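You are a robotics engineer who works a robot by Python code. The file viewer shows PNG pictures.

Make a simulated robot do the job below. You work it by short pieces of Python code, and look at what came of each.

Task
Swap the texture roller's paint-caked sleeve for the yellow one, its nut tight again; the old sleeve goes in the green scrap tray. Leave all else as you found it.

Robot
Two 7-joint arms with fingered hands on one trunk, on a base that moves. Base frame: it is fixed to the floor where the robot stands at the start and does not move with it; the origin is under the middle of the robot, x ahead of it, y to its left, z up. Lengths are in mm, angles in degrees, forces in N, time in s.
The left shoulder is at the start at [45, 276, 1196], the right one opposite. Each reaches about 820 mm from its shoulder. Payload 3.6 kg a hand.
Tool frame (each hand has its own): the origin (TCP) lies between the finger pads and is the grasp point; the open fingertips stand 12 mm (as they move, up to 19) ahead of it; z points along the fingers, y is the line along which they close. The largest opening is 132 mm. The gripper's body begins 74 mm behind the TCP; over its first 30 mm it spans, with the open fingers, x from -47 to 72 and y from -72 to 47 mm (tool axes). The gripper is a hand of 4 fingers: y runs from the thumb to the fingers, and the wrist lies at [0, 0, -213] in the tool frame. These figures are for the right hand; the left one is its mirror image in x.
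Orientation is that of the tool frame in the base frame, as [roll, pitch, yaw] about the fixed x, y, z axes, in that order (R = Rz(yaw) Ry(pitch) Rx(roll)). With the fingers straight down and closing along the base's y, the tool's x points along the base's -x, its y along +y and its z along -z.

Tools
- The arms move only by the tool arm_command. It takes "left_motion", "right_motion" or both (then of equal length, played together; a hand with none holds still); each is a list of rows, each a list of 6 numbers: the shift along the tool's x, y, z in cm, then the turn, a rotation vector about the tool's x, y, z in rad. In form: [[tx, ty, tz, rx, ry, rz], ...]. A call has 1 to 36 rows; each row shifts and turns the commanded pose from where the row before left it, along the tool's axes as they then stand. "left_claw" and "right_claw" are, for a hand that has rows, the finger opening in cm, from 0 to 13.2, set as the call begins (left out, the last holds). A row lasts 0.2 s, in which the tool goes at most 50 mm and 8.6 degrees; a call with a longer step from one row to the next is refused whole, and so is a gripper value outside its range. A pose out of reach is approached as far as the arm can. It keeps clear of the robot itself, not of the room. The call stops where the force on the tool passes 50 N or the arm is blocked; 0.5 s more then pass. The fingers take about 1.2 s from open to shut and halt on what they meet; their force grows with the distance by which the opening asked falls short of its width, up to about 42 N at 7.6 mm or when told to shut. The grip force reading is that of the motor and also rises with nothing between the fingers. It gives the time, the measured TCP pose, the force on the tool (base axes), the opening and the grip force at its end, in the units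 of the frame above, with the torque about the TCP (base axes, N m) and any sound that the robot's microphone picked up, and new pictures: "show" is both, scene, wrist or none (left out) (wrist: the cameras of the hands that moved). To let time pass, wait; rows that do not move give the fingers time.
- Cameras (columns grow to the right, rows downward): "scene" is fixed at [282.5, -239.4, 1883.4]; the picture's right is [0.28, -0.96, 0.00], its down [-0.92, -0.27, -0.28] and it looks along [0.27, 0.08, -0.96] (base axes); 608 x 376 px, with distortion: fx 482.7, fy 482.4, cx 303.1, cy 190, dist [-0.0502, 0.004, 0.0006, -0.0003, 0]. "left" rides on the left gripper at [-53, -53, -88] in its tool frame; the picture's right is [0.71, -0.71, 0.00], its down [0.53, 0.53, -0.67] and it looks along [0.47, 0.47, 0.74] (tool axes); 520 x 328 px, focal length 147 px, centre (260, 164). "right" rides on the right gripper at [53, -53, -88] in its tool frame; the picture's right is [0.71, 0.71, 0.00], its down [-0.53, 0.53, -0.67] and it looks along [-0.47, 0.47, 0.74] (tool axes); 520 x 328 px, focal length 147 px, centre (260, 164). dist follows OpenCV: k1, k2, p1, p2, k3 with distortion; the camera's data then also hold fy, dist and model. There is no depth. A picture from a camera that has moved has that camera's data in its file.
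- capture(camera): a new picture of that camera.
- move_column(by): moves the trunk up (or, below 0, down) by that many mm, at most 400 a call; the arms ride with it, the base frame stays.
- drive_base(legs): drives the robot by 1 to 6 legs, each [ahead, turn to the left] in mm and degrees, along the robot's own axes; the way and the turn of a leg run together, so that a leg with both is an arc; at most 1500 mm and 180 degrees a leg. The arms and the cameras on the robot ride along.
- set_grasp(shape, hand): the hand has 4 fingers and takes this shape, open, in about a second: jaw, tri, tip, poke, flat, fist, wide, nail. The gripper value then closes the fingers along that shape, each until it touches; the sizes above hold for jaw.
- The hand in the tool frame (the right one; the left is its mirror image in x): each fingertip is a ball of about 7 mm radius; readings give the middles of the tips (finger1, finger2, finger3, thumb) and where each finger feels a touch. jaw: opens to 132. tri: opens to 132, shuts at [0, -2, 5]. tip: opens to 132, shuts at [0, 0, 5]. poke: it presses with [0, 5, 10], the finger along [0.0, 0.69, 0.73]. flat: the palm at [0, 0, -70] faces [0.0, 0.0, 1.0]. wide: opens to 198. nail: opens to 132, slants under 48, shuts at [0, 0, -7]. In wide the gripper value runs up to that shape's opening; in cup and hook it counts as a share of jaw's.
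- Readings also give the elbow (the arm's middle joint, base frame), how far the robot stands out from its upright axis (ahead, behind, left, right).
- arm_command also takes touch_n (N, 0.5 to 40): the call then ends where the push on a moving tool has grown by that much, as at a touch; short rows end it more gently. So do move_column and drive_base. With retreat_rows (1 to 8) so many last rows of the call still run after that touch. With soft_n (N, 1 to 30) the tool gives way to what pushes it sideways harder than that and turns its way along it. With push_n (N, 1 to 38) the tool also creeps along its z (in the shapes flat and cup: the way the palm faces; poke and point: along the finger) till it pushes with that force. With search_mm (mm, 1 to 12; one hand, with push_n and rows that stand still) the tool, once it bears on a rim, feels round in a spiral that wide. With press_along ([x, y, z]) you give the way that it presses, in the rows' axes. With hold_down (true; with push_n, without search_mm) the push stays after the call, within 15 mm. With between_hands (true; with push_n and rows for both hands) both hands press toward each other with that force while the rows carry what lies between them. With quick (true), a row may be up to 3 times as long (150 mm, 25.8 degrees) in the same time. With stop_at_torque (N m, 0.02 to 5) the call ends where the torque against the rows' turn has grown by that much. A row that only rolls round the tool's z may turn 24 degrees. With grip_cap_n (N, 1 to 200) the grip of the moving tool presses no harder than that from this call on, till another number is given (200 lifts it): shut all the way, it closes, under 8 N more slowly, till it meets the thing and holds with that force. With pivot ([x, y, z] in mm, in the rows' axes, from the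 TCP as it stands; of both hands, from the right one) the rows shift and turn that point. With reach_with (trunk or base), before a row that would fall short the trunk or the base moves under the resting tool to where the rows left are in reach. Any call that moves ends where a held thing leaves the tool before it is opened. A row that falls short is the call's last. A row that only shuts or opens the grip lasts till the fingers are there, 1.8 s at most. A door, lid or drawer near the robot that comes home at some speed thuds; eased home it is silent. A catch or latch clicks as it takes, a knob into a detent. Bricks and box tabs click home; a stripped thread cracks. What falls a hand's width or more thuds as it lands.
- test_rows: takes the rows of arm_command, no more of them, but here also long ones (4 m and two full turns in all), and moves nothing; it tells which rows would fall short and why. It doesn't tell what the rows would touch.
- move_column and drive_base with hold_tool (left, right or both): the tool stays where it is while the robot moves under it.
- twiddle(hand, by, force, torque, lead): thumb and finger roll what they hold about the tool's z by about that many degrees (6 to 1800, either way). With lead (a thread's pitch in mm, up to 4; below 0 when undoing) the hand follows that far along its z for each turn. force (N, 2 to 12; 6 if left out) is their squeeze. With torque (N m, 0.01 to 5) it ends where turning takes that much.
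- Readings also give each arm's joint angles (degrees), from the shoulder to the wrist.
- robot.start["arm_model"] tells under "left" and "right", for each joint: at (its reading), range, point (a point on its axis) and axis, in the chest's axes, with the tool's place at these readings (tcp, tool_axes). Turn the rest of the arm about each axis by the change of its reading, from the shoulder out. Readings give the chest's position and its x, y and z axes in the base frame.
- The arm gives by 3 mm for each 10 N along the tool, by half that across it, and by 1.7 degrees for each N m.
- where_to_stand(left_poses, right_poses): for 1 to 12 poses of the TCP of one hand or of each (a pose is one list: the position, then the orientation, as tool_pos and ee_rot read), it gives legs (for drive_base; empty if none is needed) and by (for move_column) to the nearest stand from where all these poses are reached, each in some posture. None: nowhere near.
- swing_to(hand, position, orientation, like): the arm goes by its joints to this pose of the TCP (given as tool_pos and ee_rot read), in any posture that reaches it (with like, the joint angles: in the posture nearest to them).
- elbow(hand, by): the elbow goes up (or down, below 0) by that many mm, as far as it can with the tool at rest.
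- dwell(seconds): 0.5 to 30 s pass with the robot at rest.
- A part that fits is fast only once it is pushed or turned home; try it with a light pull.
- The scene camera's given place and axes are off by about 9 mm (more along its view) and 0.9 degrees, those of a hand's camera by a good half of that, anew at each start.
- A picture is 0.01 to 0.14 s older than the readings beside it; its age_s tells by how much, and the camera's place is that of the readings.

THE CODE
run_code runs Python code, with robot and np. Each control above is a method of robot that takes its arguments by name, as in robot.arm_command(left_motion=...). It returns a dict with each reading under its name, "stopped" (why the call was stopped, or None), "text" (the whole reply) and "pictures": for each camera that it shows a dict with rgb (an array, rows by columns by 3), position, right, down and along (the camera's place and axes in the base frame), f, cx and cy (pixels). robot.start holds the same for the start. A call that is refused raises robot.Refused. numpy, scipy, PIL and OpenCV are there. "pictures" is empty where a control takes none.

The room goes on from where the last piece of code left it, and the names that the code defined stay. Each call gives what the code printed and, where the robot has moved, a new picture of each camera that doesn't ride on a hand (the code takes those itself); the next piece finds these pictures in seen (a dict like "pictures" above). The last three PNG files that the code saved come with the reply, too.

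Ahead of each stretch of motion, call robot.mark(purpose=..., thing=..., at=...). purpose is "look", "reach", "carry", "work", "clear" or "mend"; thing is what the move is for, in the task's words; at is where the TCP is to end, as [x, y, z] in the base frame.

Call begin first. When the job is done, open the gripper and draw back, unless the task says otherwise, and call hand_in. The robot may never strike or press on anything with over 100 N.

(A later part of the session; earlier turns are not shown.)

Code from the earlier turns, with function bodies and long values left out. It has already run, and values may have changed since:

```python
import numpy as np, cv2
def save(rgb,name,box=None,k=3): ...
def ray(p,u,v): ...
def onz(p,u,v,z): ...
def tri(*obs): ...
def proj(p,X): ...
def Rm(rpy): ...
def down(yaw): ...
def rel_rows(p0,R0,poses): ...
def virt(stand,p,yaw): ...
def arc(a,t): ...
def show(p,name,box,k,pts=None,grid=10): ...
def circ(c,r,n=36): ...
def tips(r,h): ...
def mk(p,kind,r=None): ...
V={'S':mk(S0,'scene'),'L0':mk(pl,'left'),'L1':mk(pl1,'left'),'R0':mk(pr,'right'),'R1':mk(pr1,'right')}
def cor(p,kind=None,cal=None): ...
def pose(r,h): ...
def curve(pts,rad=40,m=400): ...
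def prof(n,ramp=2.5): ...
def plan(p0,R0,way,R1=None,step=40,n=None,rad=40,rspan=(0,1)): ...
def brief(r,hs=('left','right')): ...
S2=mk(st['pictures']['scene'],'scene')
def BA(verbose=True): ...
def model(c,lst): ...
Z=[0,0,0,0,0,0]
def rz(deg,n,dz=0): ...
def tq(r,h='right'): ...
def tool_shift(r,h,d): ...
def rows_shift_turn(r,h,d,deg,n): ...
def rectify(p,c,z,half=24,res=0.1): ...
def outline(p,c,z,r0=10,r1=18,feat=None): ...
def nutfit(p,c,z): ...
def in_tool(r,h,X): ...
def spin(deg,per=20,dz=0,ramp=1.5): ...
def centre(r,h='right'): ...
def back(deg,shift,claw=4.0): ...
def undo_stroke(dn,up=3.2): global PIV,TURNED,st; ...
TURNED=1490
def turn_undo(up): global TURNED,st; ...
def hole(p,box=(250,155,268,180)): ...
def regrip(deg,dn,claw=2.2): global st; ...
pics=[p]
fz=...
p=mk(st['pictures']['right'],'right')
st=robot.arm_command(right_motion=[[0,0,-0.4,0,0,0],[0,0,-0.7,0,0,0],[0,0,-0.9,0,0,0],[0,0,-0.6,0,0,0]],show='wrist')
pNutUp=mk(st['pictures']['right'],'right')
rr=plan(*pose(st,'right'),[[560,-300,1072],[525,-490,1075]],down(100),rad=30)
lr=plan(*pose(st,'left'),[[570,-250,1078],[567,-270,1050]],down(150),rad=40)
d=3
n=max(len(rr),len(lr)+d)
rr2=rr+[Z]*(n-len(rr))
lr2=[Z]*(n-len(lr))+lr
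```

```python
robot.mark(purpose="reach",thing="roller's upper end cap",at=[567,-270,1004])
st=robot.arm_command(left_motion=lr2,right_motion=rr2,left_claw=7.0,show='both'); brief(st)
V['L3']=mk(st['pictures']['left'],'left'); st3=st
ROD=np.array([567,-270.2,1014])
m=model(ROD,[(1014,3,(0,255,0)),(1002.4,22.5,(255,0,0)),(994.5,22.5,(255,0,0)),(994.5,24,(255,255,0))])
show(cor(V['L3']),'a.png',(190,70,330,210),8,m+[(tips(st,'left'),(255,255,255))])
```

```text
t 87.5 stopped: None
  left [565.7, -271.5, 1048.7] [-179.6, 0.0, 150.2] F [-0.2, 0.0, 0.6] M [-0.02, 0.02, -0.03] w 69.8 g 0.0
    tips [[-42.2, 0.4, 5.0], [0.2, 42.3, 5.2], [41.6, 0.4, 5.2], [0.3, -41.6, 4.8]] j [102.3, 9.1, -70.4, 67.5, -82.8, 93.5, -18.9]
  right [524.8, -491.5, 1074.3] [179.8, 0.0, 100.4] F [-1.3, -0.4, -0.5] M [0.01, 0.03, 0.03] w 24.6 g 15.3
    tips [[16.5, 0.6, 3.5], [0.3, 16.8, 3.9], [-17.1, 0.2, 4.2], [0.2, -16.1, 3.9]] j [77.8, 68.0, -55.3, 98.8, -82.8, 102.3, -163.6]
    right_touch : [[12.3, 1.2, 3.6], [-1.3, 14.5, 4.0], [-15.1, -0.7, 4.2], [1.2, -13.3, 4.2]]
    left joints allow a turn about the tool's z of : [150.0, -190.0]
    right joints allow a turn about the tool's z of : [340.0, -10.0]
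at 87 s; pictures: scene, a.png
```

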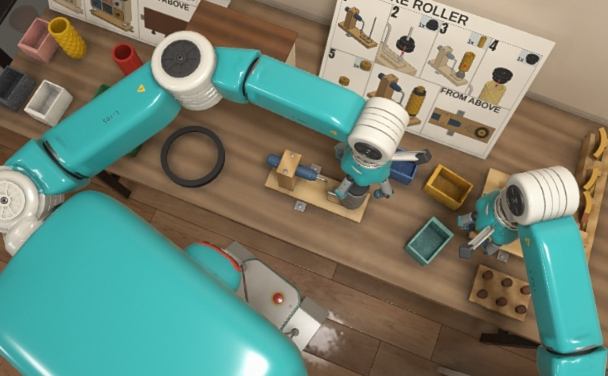

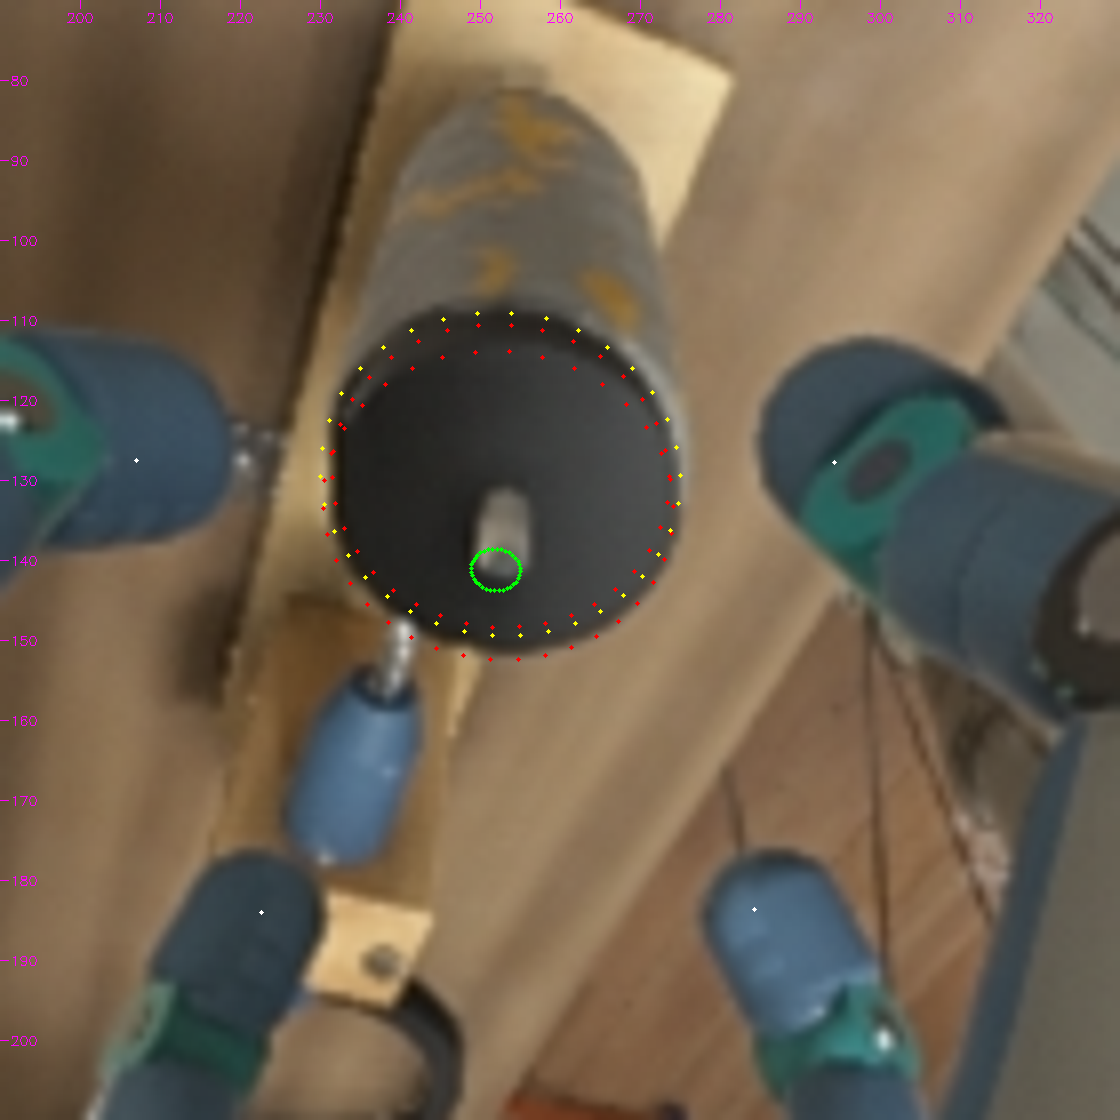

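```python
print(onz(cor(V['L3']),253,139.3,1013.5))
lr=plan(*pose(st,'left'),[[566.6,-270.7,1004.2]],down(150),step=14)
st=robot.arm_command(left_motion=lr,left_claw=6.2,show='wrist'); brief(st,['left'])
V['L4']=mk(st['pictures']['left'],'left'); st4=st
show(cor(V['L4']),'a.png',(190,90,330,210),9,m+[(tips(st,'left'),(255,255,255))])
```

```text
[ 566.5 -272.3 1013.5]
t 89.2 stopped: None
  left [566.2, -269.4, 1004.9] [179.7, -0.1, 149.6] F [0.6, -0.5, -0.2] M [0.0, 0.01, 0.02] w 62.0 g 0.1
    tips [[-36.8, 0.4, 5.0], [0.3, 35.8, 5.7], [36.1, -0.1, 5.6], [-0.1, -38.7, 5.2]] j [98.5, 8.1, -73.6, 68.7, -85.6, 90.2, -18.8]
    right_touch : [[13.4, 1.3, 3.7], [-1.2, 14.5, 4.1], [-14.5, -0.8, 4.1], [1.4, -12.6, 4.3]]
    left joints allow a turn about the tool's z of : [150.0, -190.0]
at 89 s; pictures: scene, a.png
```

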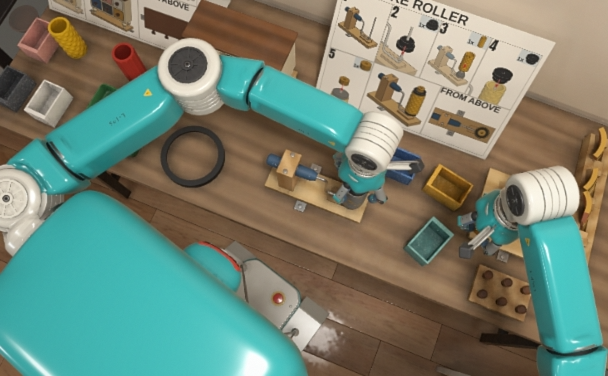

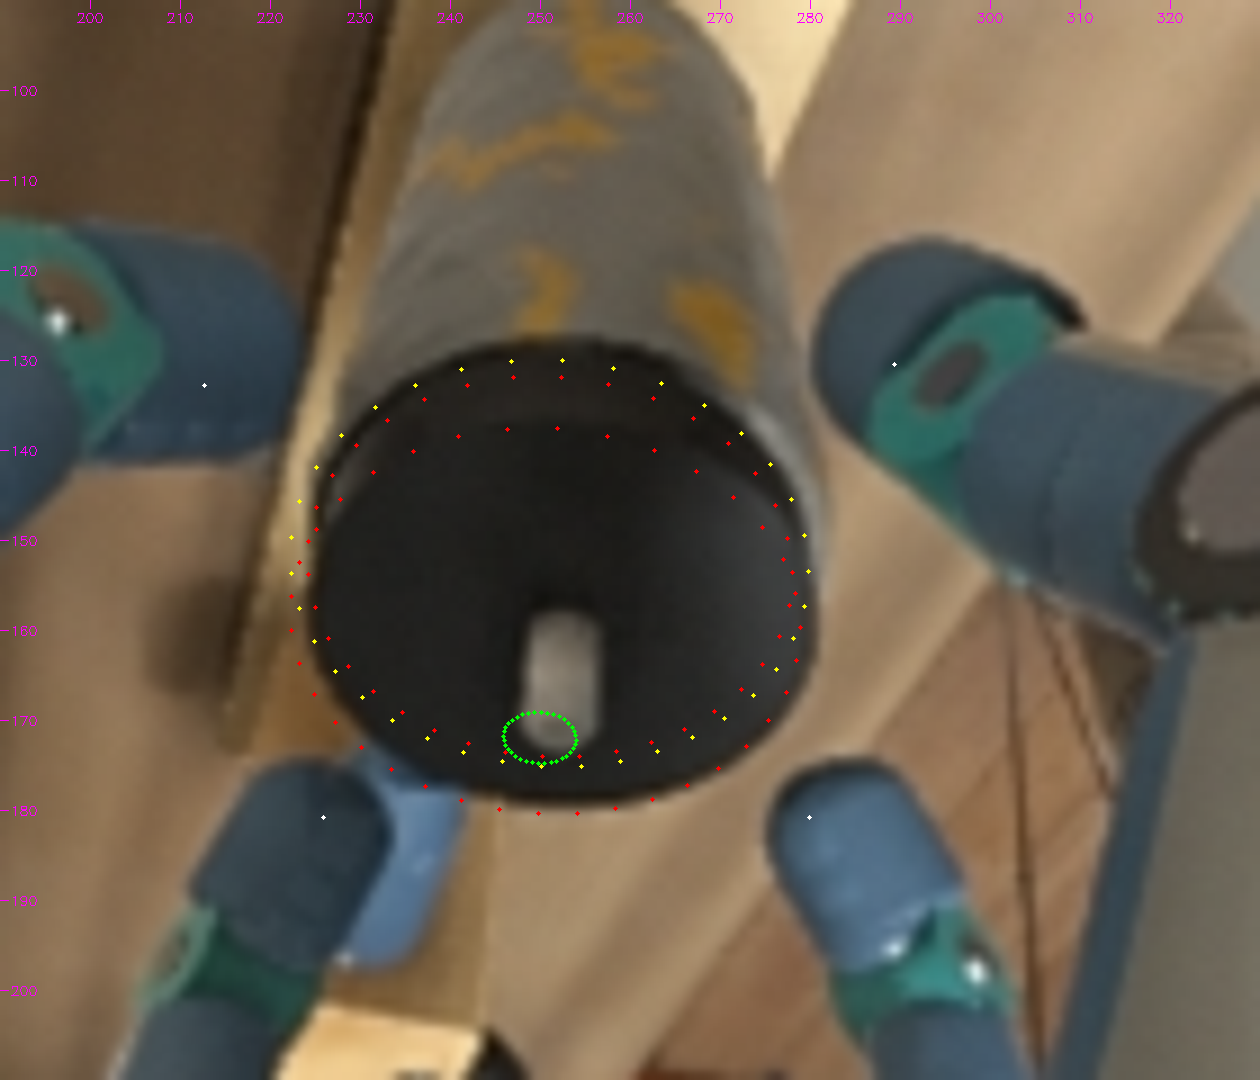

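```python
st=robot.arm_command(left_motion=[[0.05,-0.11,0.28,0,0,0]],left_claw=5.6); tq(st,'left')
st=robot.arm_command(left_motion=[Z,Z,Z],left_claw=4.0,show='wrist'); tq(st,'left'); print(st['left_fingertips'],st.get('left_mean force'))
CAP_ON=dict(st); pCapOn=mk(st['pictures']['left'],'left'); show(cor(pCapOn),'a.png',(190,90,330,210),8)
t=st['left_touch']
if t and all(x is not None and 1<x[2]<8 for x in t):
    robot.mark(purpose="work",thing="roller's upper end cap",at=[566.6,-270.7,1040])
    st=robot.arm_command(left_motion=[[0,0,-0.2,0,0,0]]*3+[Z,Z],touch_n=12,show='wrist'); tq(st,'left'); print(st.get('left_mean force'))
    p=mk(st['pictures']['left'],'left'); show(cor(p),'b.png',(190,90,330,210),8)
```

```text
t 89.9 None pos [565.2, -269.4, 1002.1] [179.7, 0.0, 149.6] F [-0.4, -0.1, 0.5] M [0.02, 0.01, -0.05] w 51.7 0.1 None []
t 91.4 None pos [564.9, -269.5, 1002.6] [179.7, 0.0, 149.6] F [0.2, -0.9, 3.2] M [-0.05, 0.01, -0.02] w 41.4 9.9 [[-24.4, 0.0, 5.0], [-1.4, 23.1, 5.0], [22.5, 0.1, 6.1], [0.1, -22.8, 4.6]] []
[[-26.6, 0.3, 5.1], [0.3, 26.8, 4.3], [25.6, -0.2, 3.7], [-0.1, -26.3, 5.6]] [0.37, -0.44, 1.42]
t 93.0 None pos [565.9, -269.9, 1009.2] [179.7, 0.0, 149.6] F [0.7, -1.3, -0.4] M [-0.02, -0.02, 0.0] w 41.8 8.5 [[-23.4, -0.6, 5.8], [-0.5, 21.4, 4.7], [21.5, 1.0, 3.2], [0.5, -22.4, 4.9]] []
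[0.95, -0.98, -0.71]
at 93 s; pictures: scene, a.png, b.png
```

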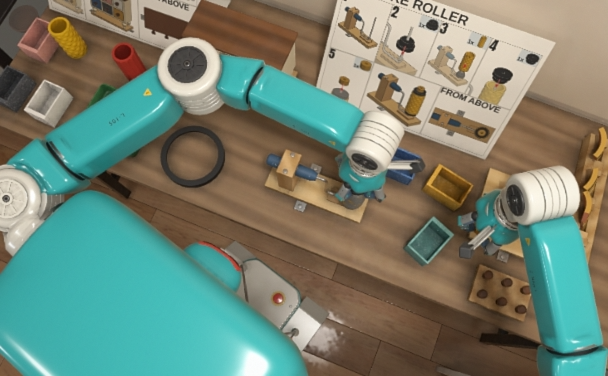

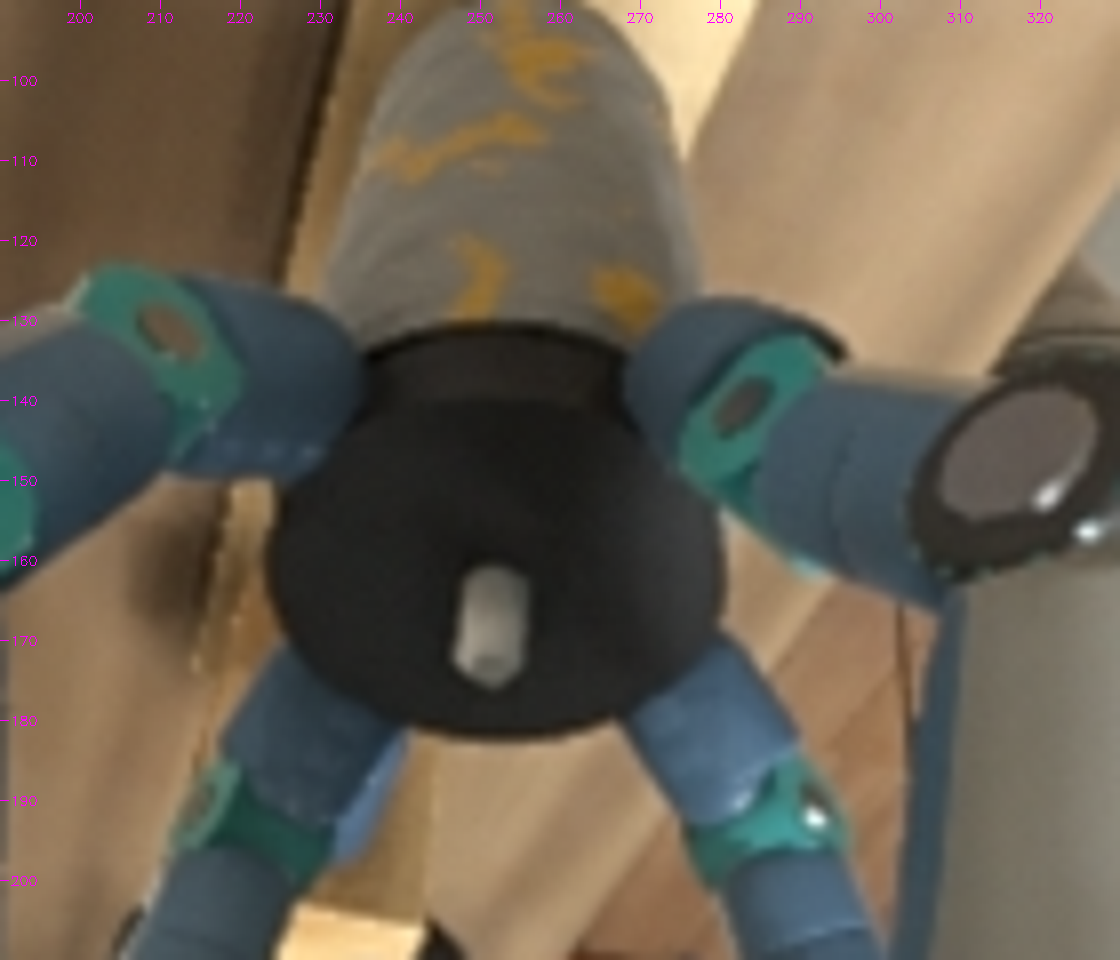

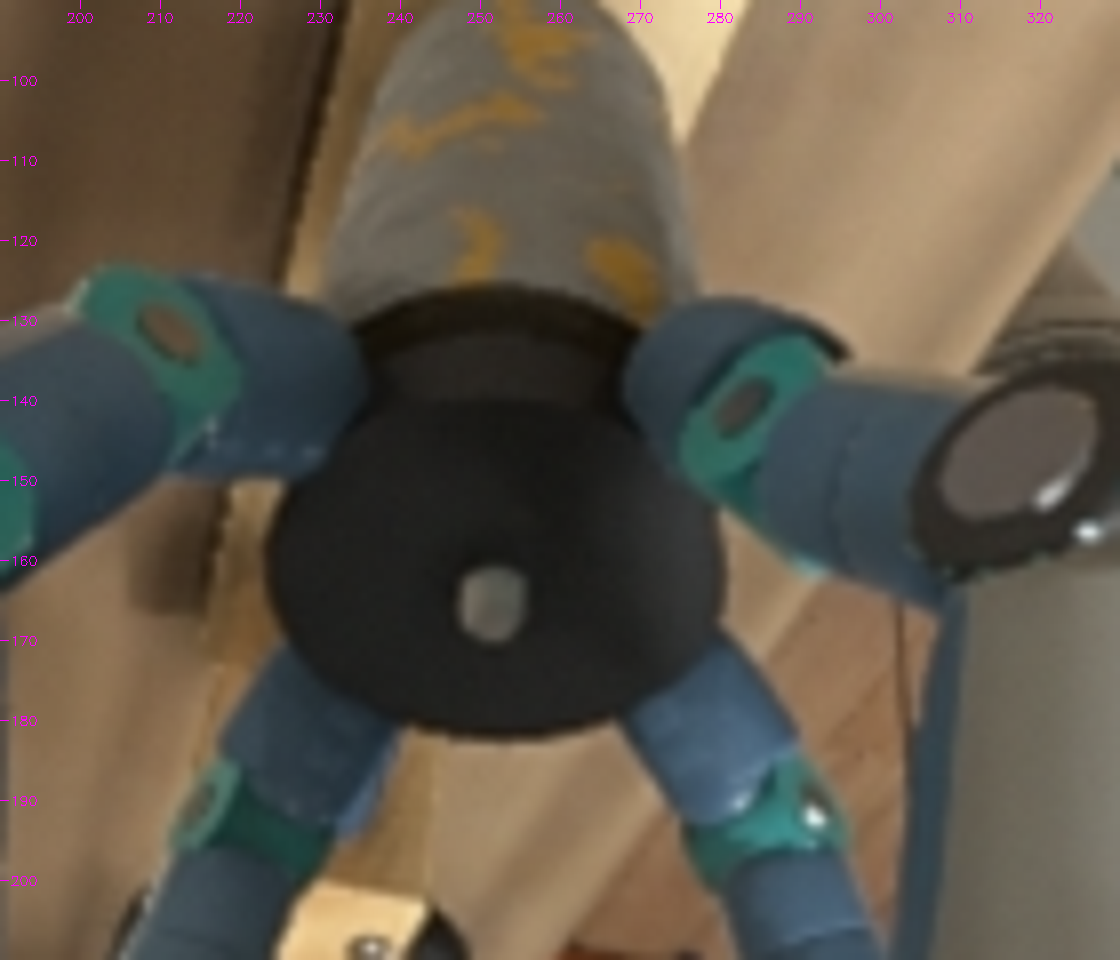

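```python
robot.mark(purpose="carry",thing="roller's upper end cap",at=[678,-205,864])
st=robot.arm_command(left_motion=[[0,0,-0.5,0,0,0],[0,0,-1.0,0,0,0],[0,0,-1.3,0,0,0],[0,0,-1.4,0,0,0],[0,0,-0.9,0,0,0]],show='wrist'); tq(st,'left')
CAP_UP=dict(st); pCapUp=mk(st['pictures']['left'],'left'); show(cor(pCapUp),'a.png',(190,70,330,190),8)
SC=cor(V['S'])
park=np.array([678,-205,842])
show(SC,'b.png',(230,70,460,230),6,[(circ(park,23),(255,0,0)),(circ(park,50),(0,255,0))])
lr=plan(*pose(st,'left'),[[678,-205,1062],[678,-205,885]],down(150),rad=60,step=36)
print(robot.test_rows(left_motion=lr+[[0,0,3,0,0,0]])['text'])
```

```text
t 94.5 None pos [565.8, -267.7, 1057.4] [179.7, -0.1, 149.6] F [-0.3, 0.8, 0.1] M [0.0, -0.01, 0.03] w 41.5 10.8 [[-22.7, -0.3, 5.1], [-0.5, 23.4, 5.3], [22.2, 1.3, 3.8], [0.8, -21.8, 5.3]] []
every row is in reach
left fingertips at the last pose, as now bent (base frame): [[701.0, -220.0, 852.0], [691.0, -183.0, 852.0], [655.0, -194.0, 853.0], [665.0, -229.0, 852.0]]
at 94 s; pictures: scene, a.png, b.png
```

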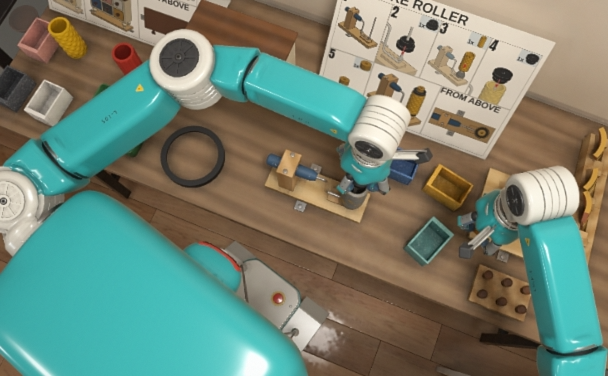

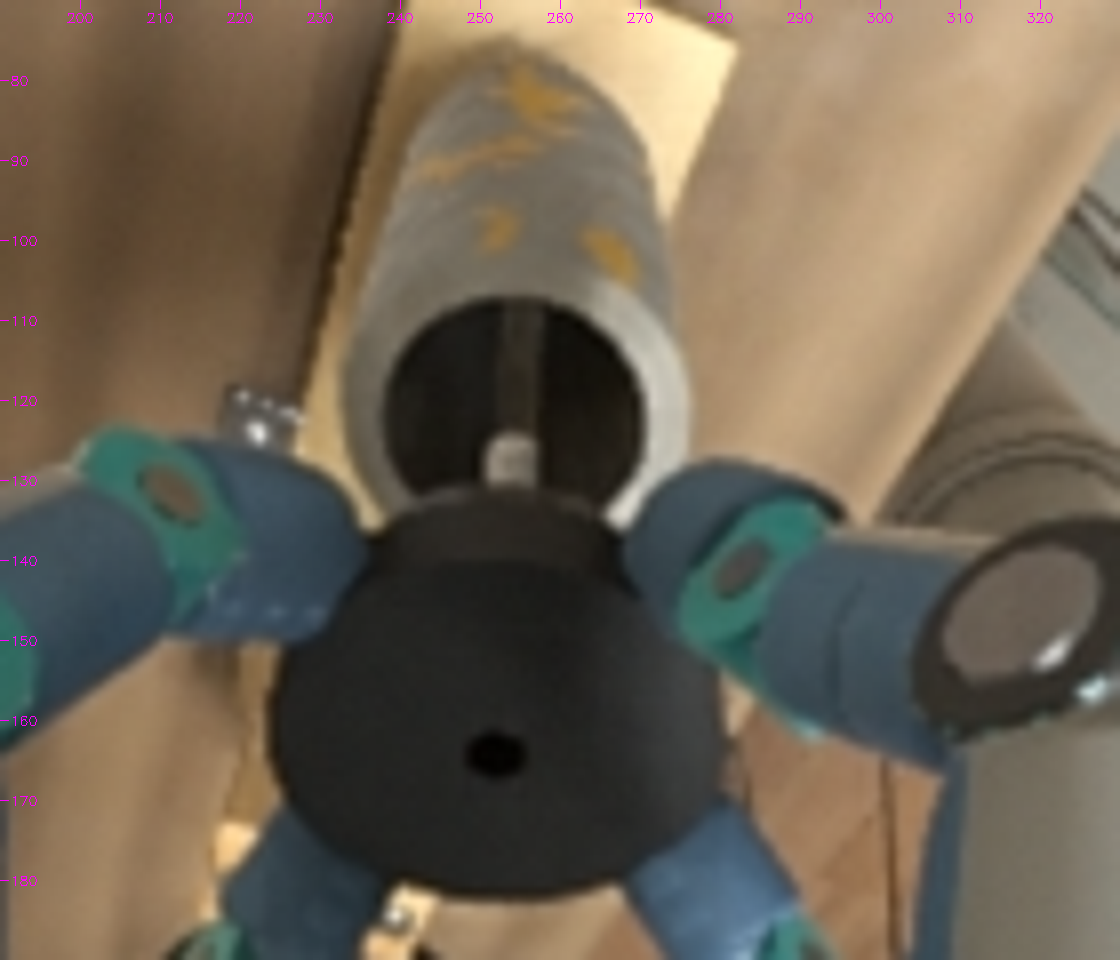

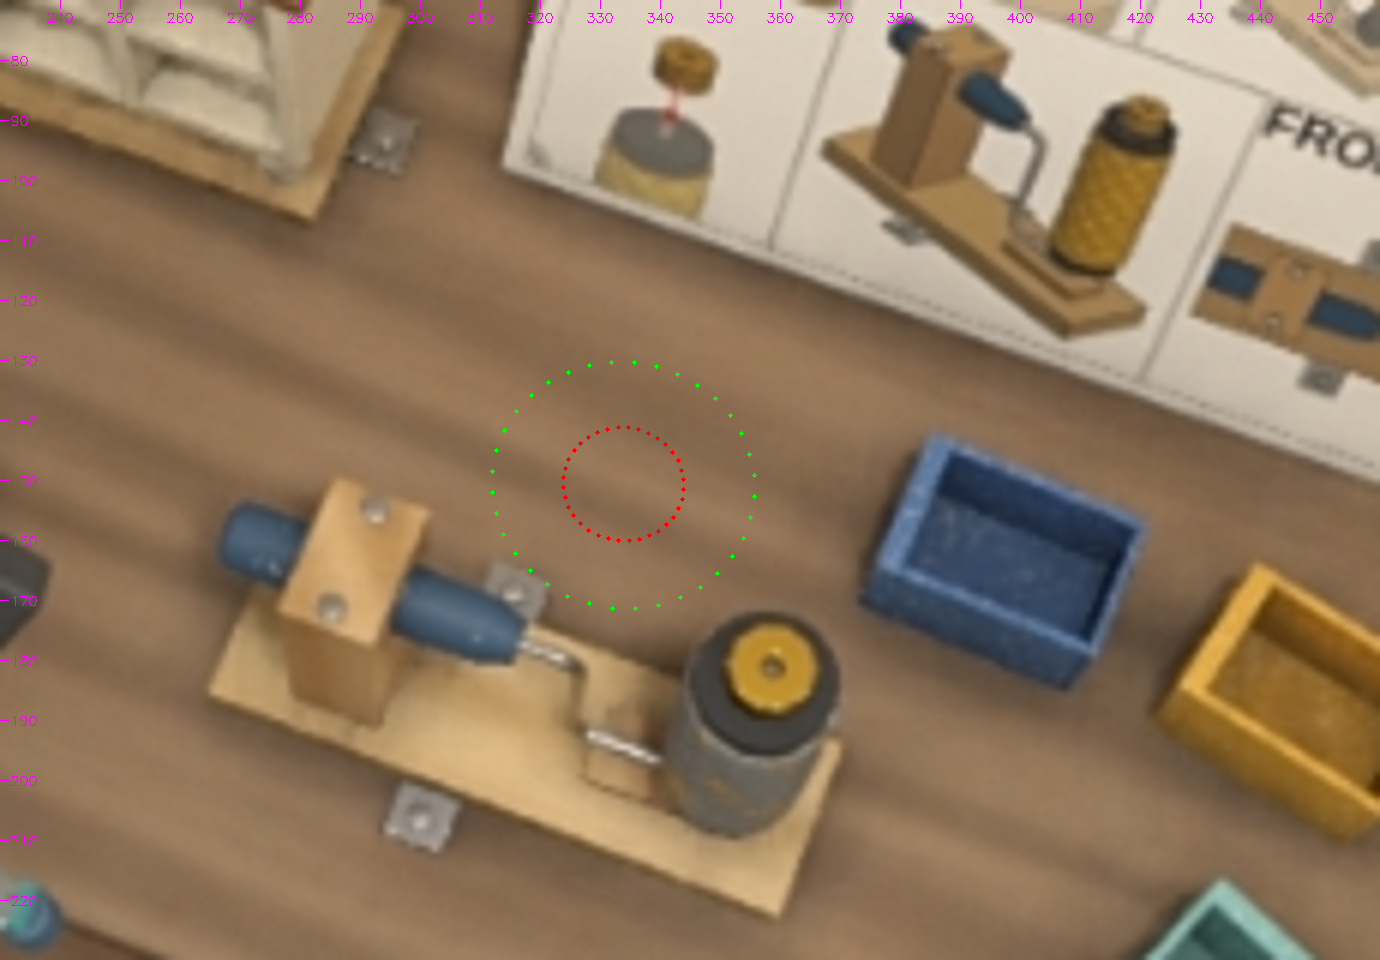

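```python
lr=plan(*pose(st,'left'),[[683,-205,1060],[683,-205,884]],down(150),rad=60,step=36)
st=robot.arm_command(left_motion=lr,show='wrist'); tq(st,'left'); print(st['left_elbow'])
pp=mk(st['pictures']['left'],'left'); show(cor(pp),'a.png',(0,0,520,328),3,grid=20)
if not st['stopped']:
    st=robot.arm_command(left_motion=[[0,0,0.3,0,0,0]]*11,touch_n=2.0,show='wrist'); tq(st,'left')
    pp=mk(st['pictures']['left'],'left'); show(cor(pp),'b.png',(190,90,330,210),8)
```

```text
t 97.2 None pos [681.8, -207.3, 886.7] [179.9, 0.1, 150.2] F [-0.3, -0.2, -0.3] M [0.02, -0.01, 0.0] w 41.2 7.4 [[-22.4, -1.1, 5.5], [-1.2, 22.0, 5.3], [21.9, 1.0, 4.4], [1.0, -21.9, 5.0]] []
[624.1, 72.0, 1148.4]
t 99.6 stopped in row 10 (left hand): the force on the tool changed by as much as was asked; the commanded pose now lies on the row's line, as far along as the tool got pos [681.8, -207.0, 864.4] [179.9, 0.1, 150.2] F [-0.5, 0.0, 0.3] M [0.0, 0.0, 0.01] w 41.5 3.4 [[-23.2, -0.4, 4.3], [-0.7, 22.9, 4.8], [22.0, 0.6, 5.3], [1.5, -21.8, 5.6]] []
at 100 s; pictures: scene, a.png, b.png
```

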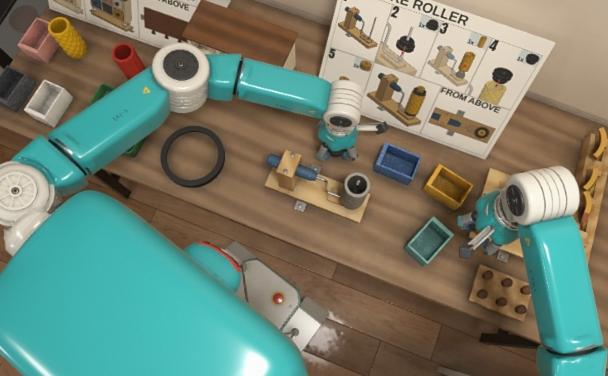

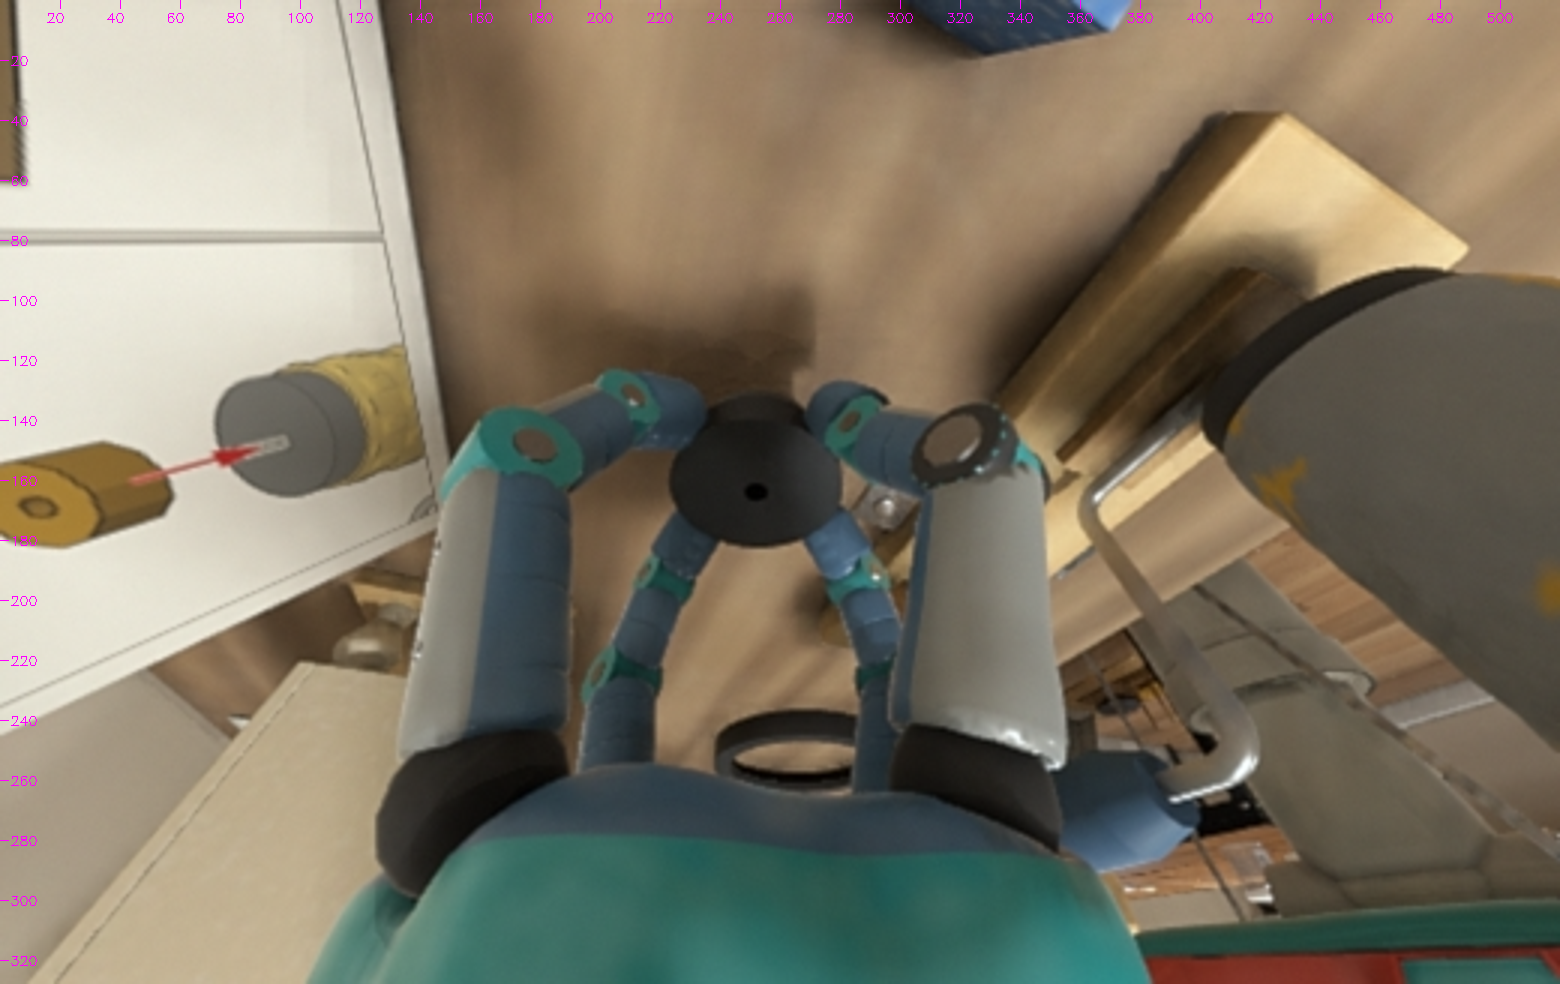

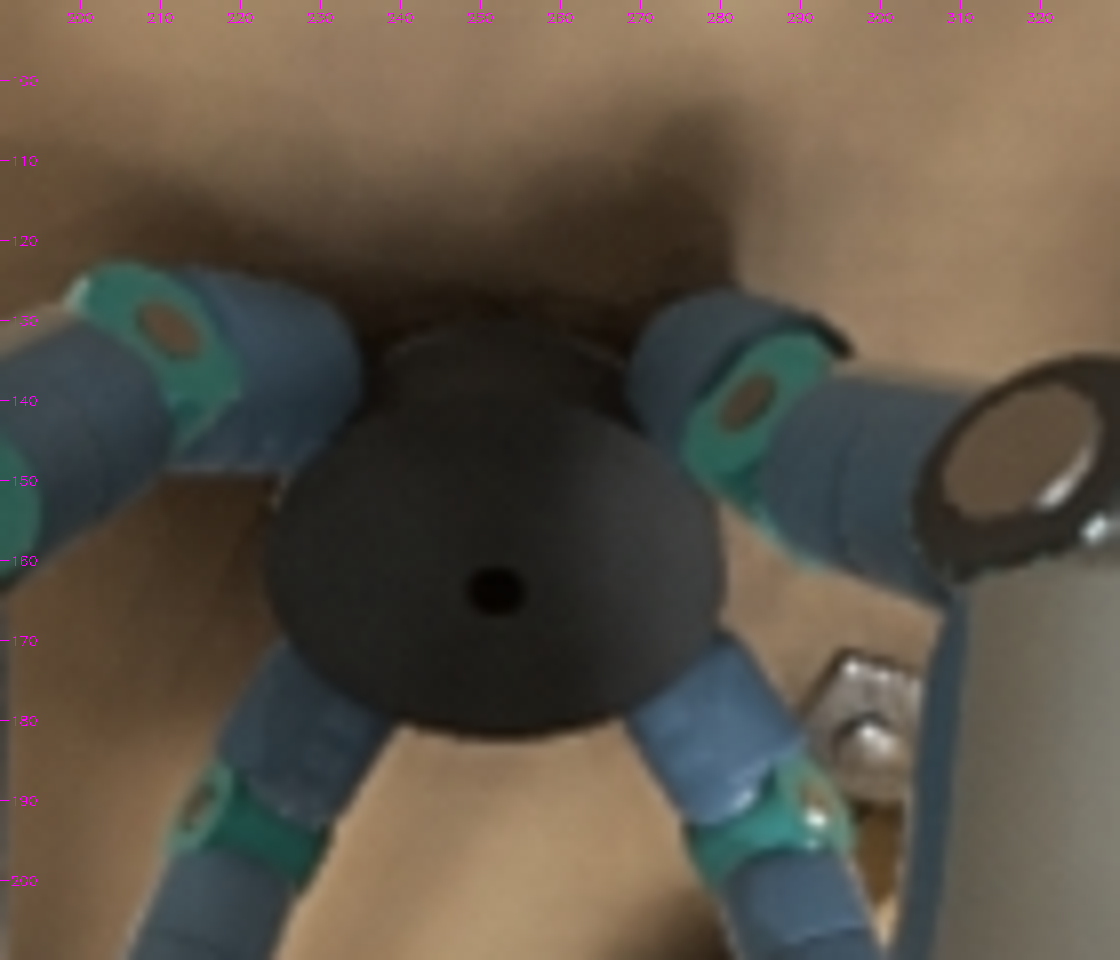

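```python
CAP_PARK=dict(st); pCapPark=pp
robot.mark(purpose="clear",thing="roller's upper end cap",at=[682,-207,900])
st=robot.arm_command(left_motion=[Z],left_claw=6.6,show='wrist'); tq(st,'left')
pCapPark2=mk(st['pictures']['left'],'left'); CAP_PARK2=dict(st)
robot.mark(purpose="reach",thing="paint-caked sleeve",at=[566,-269.5,972])
lr=plan(*pose(st,'left'),[[682,-207,1050],[566.0,-269.3,1050],[566.0,-269.3,1005]],down(150),rad=[45,30],step=36)
st=robot.arm_command(left_motion=lr,left_claw=7.0,show='both'); tq(st,'left')
pp=mk(st['pictures']['left'],'left'); V['L5']=pp; st5=st
m=model(ROD,[(1013.5,3,(0,255,0)),(990.5,24,(255,255,0)),(990.5,18,(255,0,0)),(890.5,24,(255,255,255))])
show(cor(pp),'a.png',(190,70,330,210),8,m)
show(cor(pCapPark2),'b.png',(190,90,330,210),8)
```

```text
t 101.3 None pos [681.8, -207.0, 863.4] [179.9, 0.1, 150.2] F [-0.4, -0.2, 0.3] M [0.01, 0.02, 0.01] w 64.4 0.0 None []
t 104.2 None pos [567.8, -267.3, 1003.7] [179.9, 0.1, 150.2] F [0.1, -0.2, -0.2] M [-0.03, 0.01, -0.02] w 68.8 0.1 None []
at 104 s; pictures: scene, a.png, b.png
```

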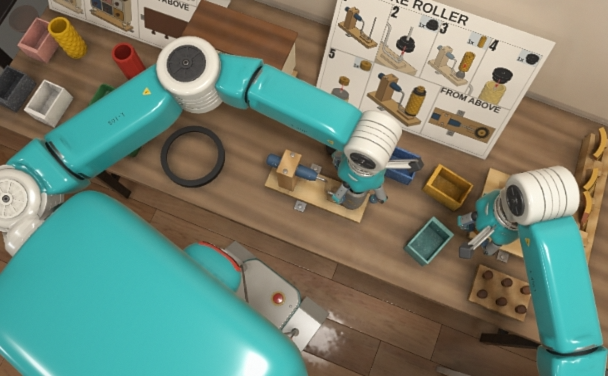

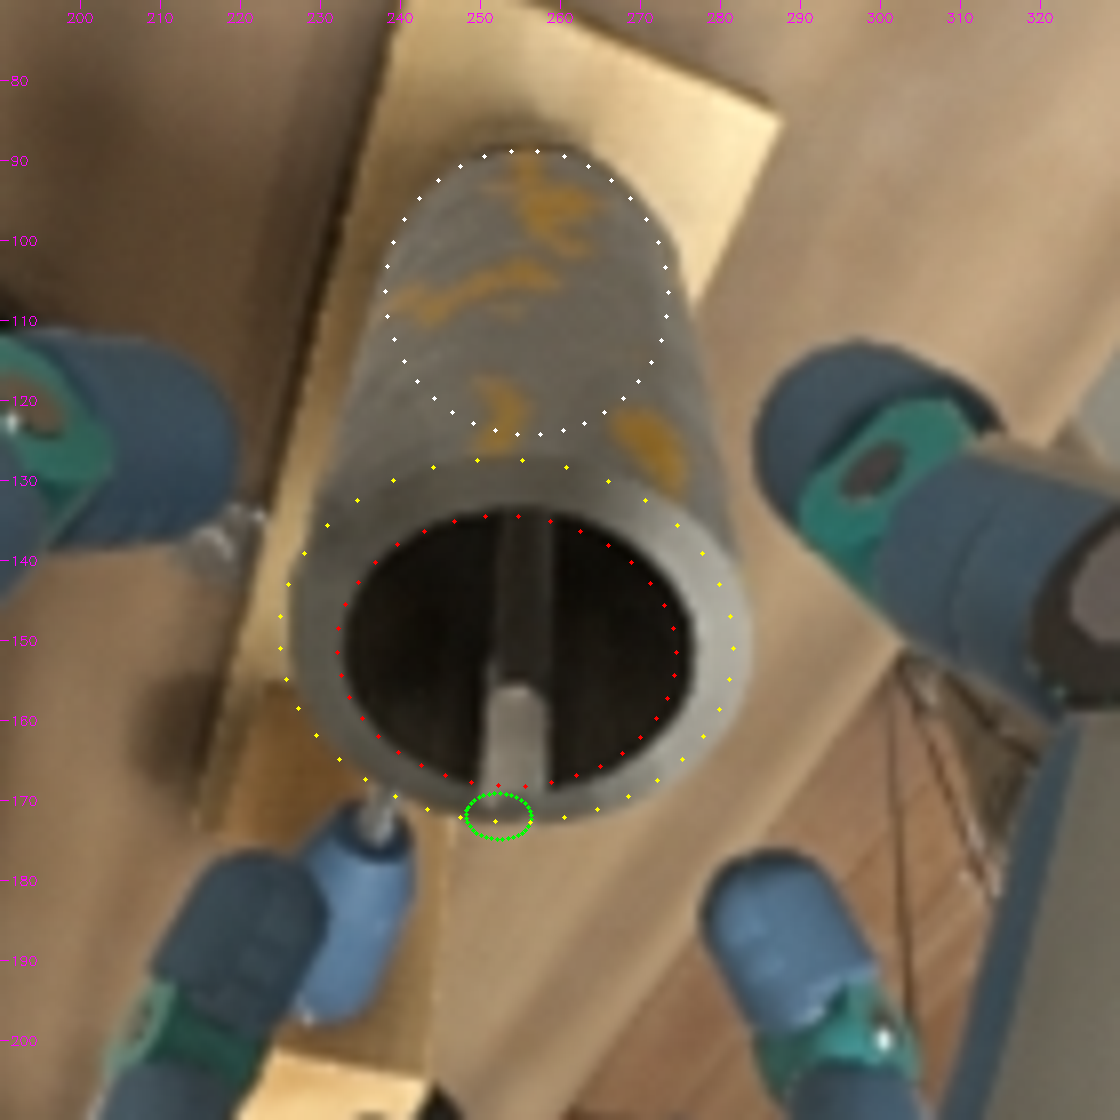

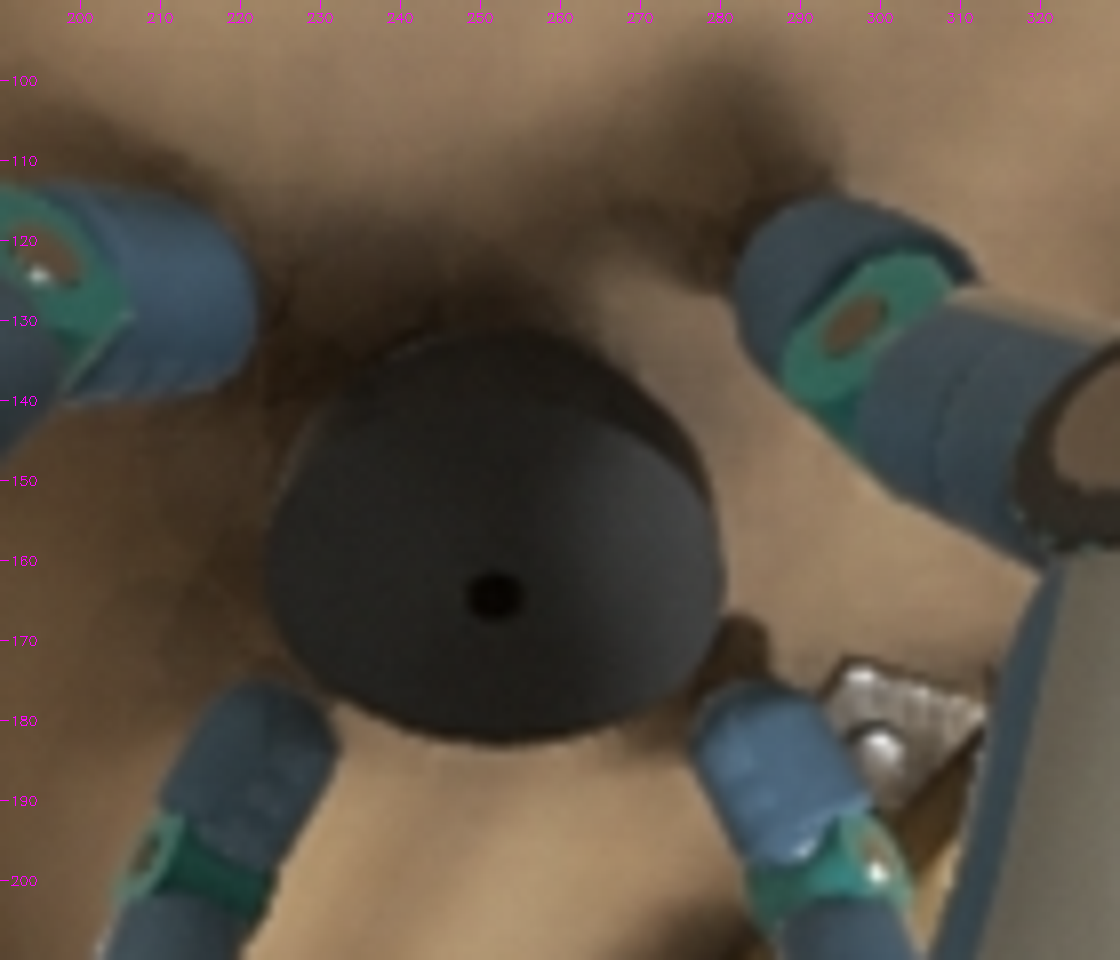

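```python
lr=plan(*pose(st,'left'),[[565.9,-269.8,972]],down(150),step=14)
st=robot.arm_command(left_motion=lr,left_claw=6.2); tq(st,'left')
st=robot.arm_command(left_motion=[Z,Z,Z],left_claw=4.0,show='wrist'); tq(st,'left'); print(st['left_fingertips'],st.get('left_mean force'))
OLD_ON=dict(st); pOldOn=mk(st['pictures']['left'],'left'); show(cor(pOldOn),'a.png',(180,80,330,230),7)
t=st['left_touch']
if t and all(x is not None for x in t):
    robot.mark(purpose="work",thing="paint-caked sleeve",at=[566,-270,1112])
    st=robot.arm_command(left_motion=[[0,0,-0.3,0,0,0]]+[[0,0,-0.45,0,0,0]]*3+[Z,Z],touch_n=15,show='wrist'); tq(st,'left'); print(st.get('left_mean force'))
    p=mk(st['pictures']['left'],'left'); show(cor(p),'b.png',(180,80,330,230),7)
```

```text
t 105.5 None pos [566.0, -271.5, 972.5] [-180.0, 0.0, 149.7] F [0.5, -0.2, 1.0] M [0.01, 0.0, -0.01] w 62.1 0.0 None []
t 107.2 None pos [566.1, -271.5, 972.5] [-180.0, 0.0, 149.7] F [0.2, -0.1, 0.6] M [-0.01, 0.0, 0.02] w 48.7 42.0 [[-25.3, 0.6, 3.8], [0.6, 26.1, 4.3], [24.9, 0.0, 4.2], [0.5, -24.8, 3.3]] []
[[-27.8, 0.6, 4.8], [-0.3, 28.9, 4.0], [27.6, 0.2, 3.9], [0.3, -27.0, 2.8]] [0.18, -0.05, 0.08]
t 108.9 None pos [564.6, -271.3, 988.6] [-180.0, 0.0, 149.7] F [0.3, 0.6, -1.2] M [-0.01, 0.02, -0.01] w 48.7 41.9 [[-24.9, -0.1, 3.8], [-0.4, 26.4, 3.9], [25.7, 0.2, 3.7], [-0.2, -25.3, 3.3]] []
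[0.51, 0.18, -0.86]
at 109 s; pictures: scene, a.png, b.png
```

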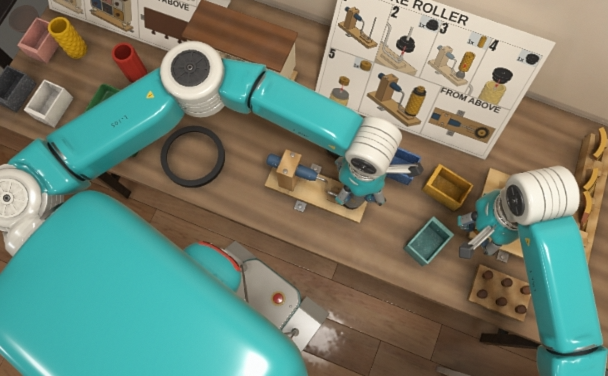

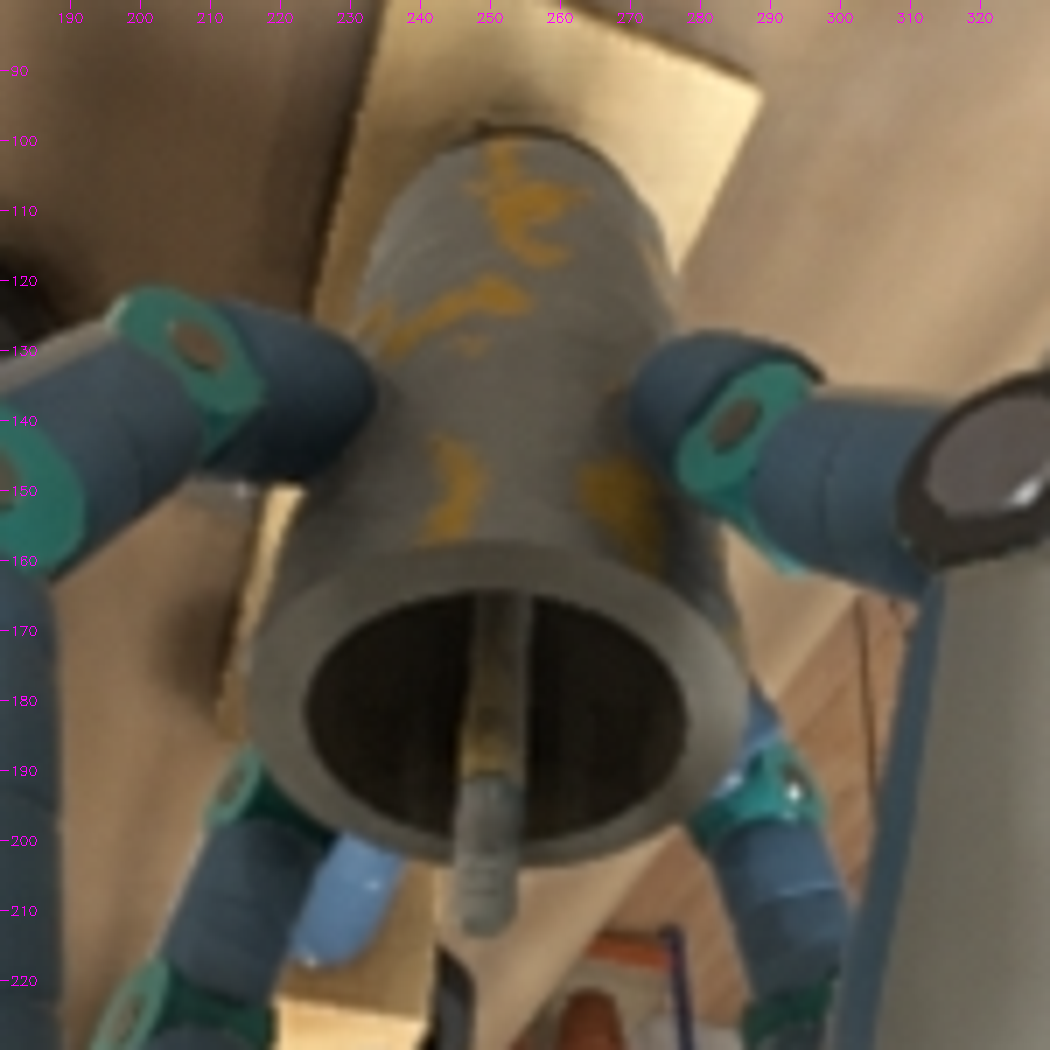

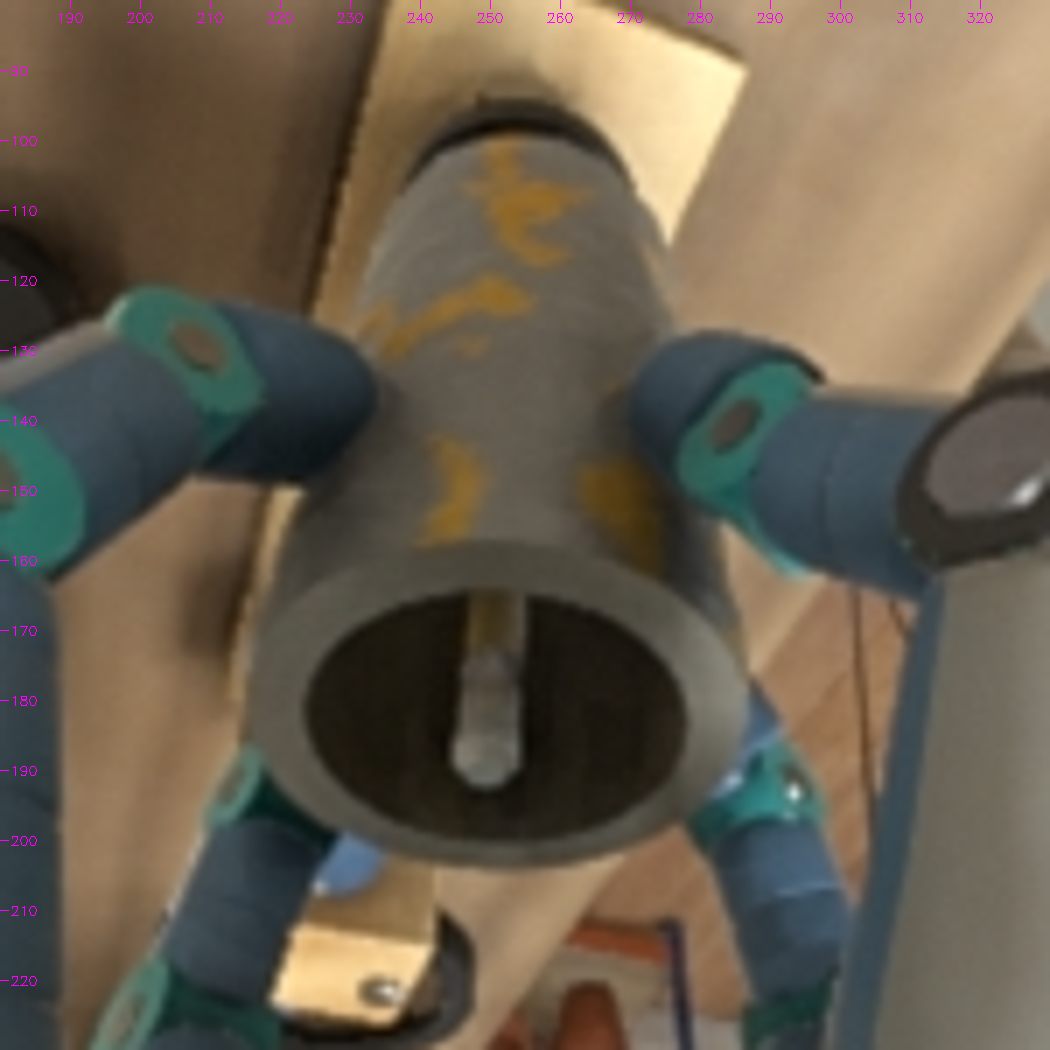

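```python
SC=cor(V['S']); S2c=cor(S2)
show(S2c,'a.png',(65,70,175,165),10)
ZB=841.5
for n,(u,v) in dict(yb=(540/7,345/7),rb=(960/7,515/7)).items(): print(n,onz(SC,u,v,ZB))
print('ytop',onz(SC,412/7,185/7,ZB+100),'rtop',onz(SC,860/7,365/7,ZB+100))
for n,(u,v) in dict(BL=(722/7,592/7),BR=(1095/7,738/7),FL=(530/7,900/7)).items(): print('tray',n,onz(SC,u,v,870))
for n,(u,v) in dict(a=(262/7,125/7),b=(125/7,318/7),c=(258/7,372/7)).items(): print('pink top',n,onz(SC,u,v,885))
print('pink bottom',onz(SC,330/7,443/7,ZB))
print('poster L bottom',onz(SC,347/7,65/7,ZB),onz(SC,1340/7,420/7,ZB))
Yc=onz(SC,412/7,185/7,ZB+100)
m=model(Yc,[(ZB+100,24,(255,0,0)),(ZB,24,(0,0,255))])
show(SC,'b.png',(10,5,160,100),9,m)
show(cor(V['L0']),'c.png',(0,50,160,210),6,m)
```

```text
yb [764.  471.2 841.5]
rb [740.6 301.6 841.5]
ytop [761.6 468.  941.5] rtop [737.9 300.  941.5]
tray BL [679.9 353.4 870. ]
tray BR [663.3 213.3 870. ]
tray FL [559.7 371.1 870. ]
pink top a [799.2 572.8 885. ]
pink top b [716.3 585.7 885. ]
pink top c [709.  531.3 885. ]
pink bottom [708.3 527.8 841.5]
poster L bottom [853.4 588.8 841.5] [810.7 187.3 841.5]
at 109 s; pictures: a.png, b.png, c.png
```

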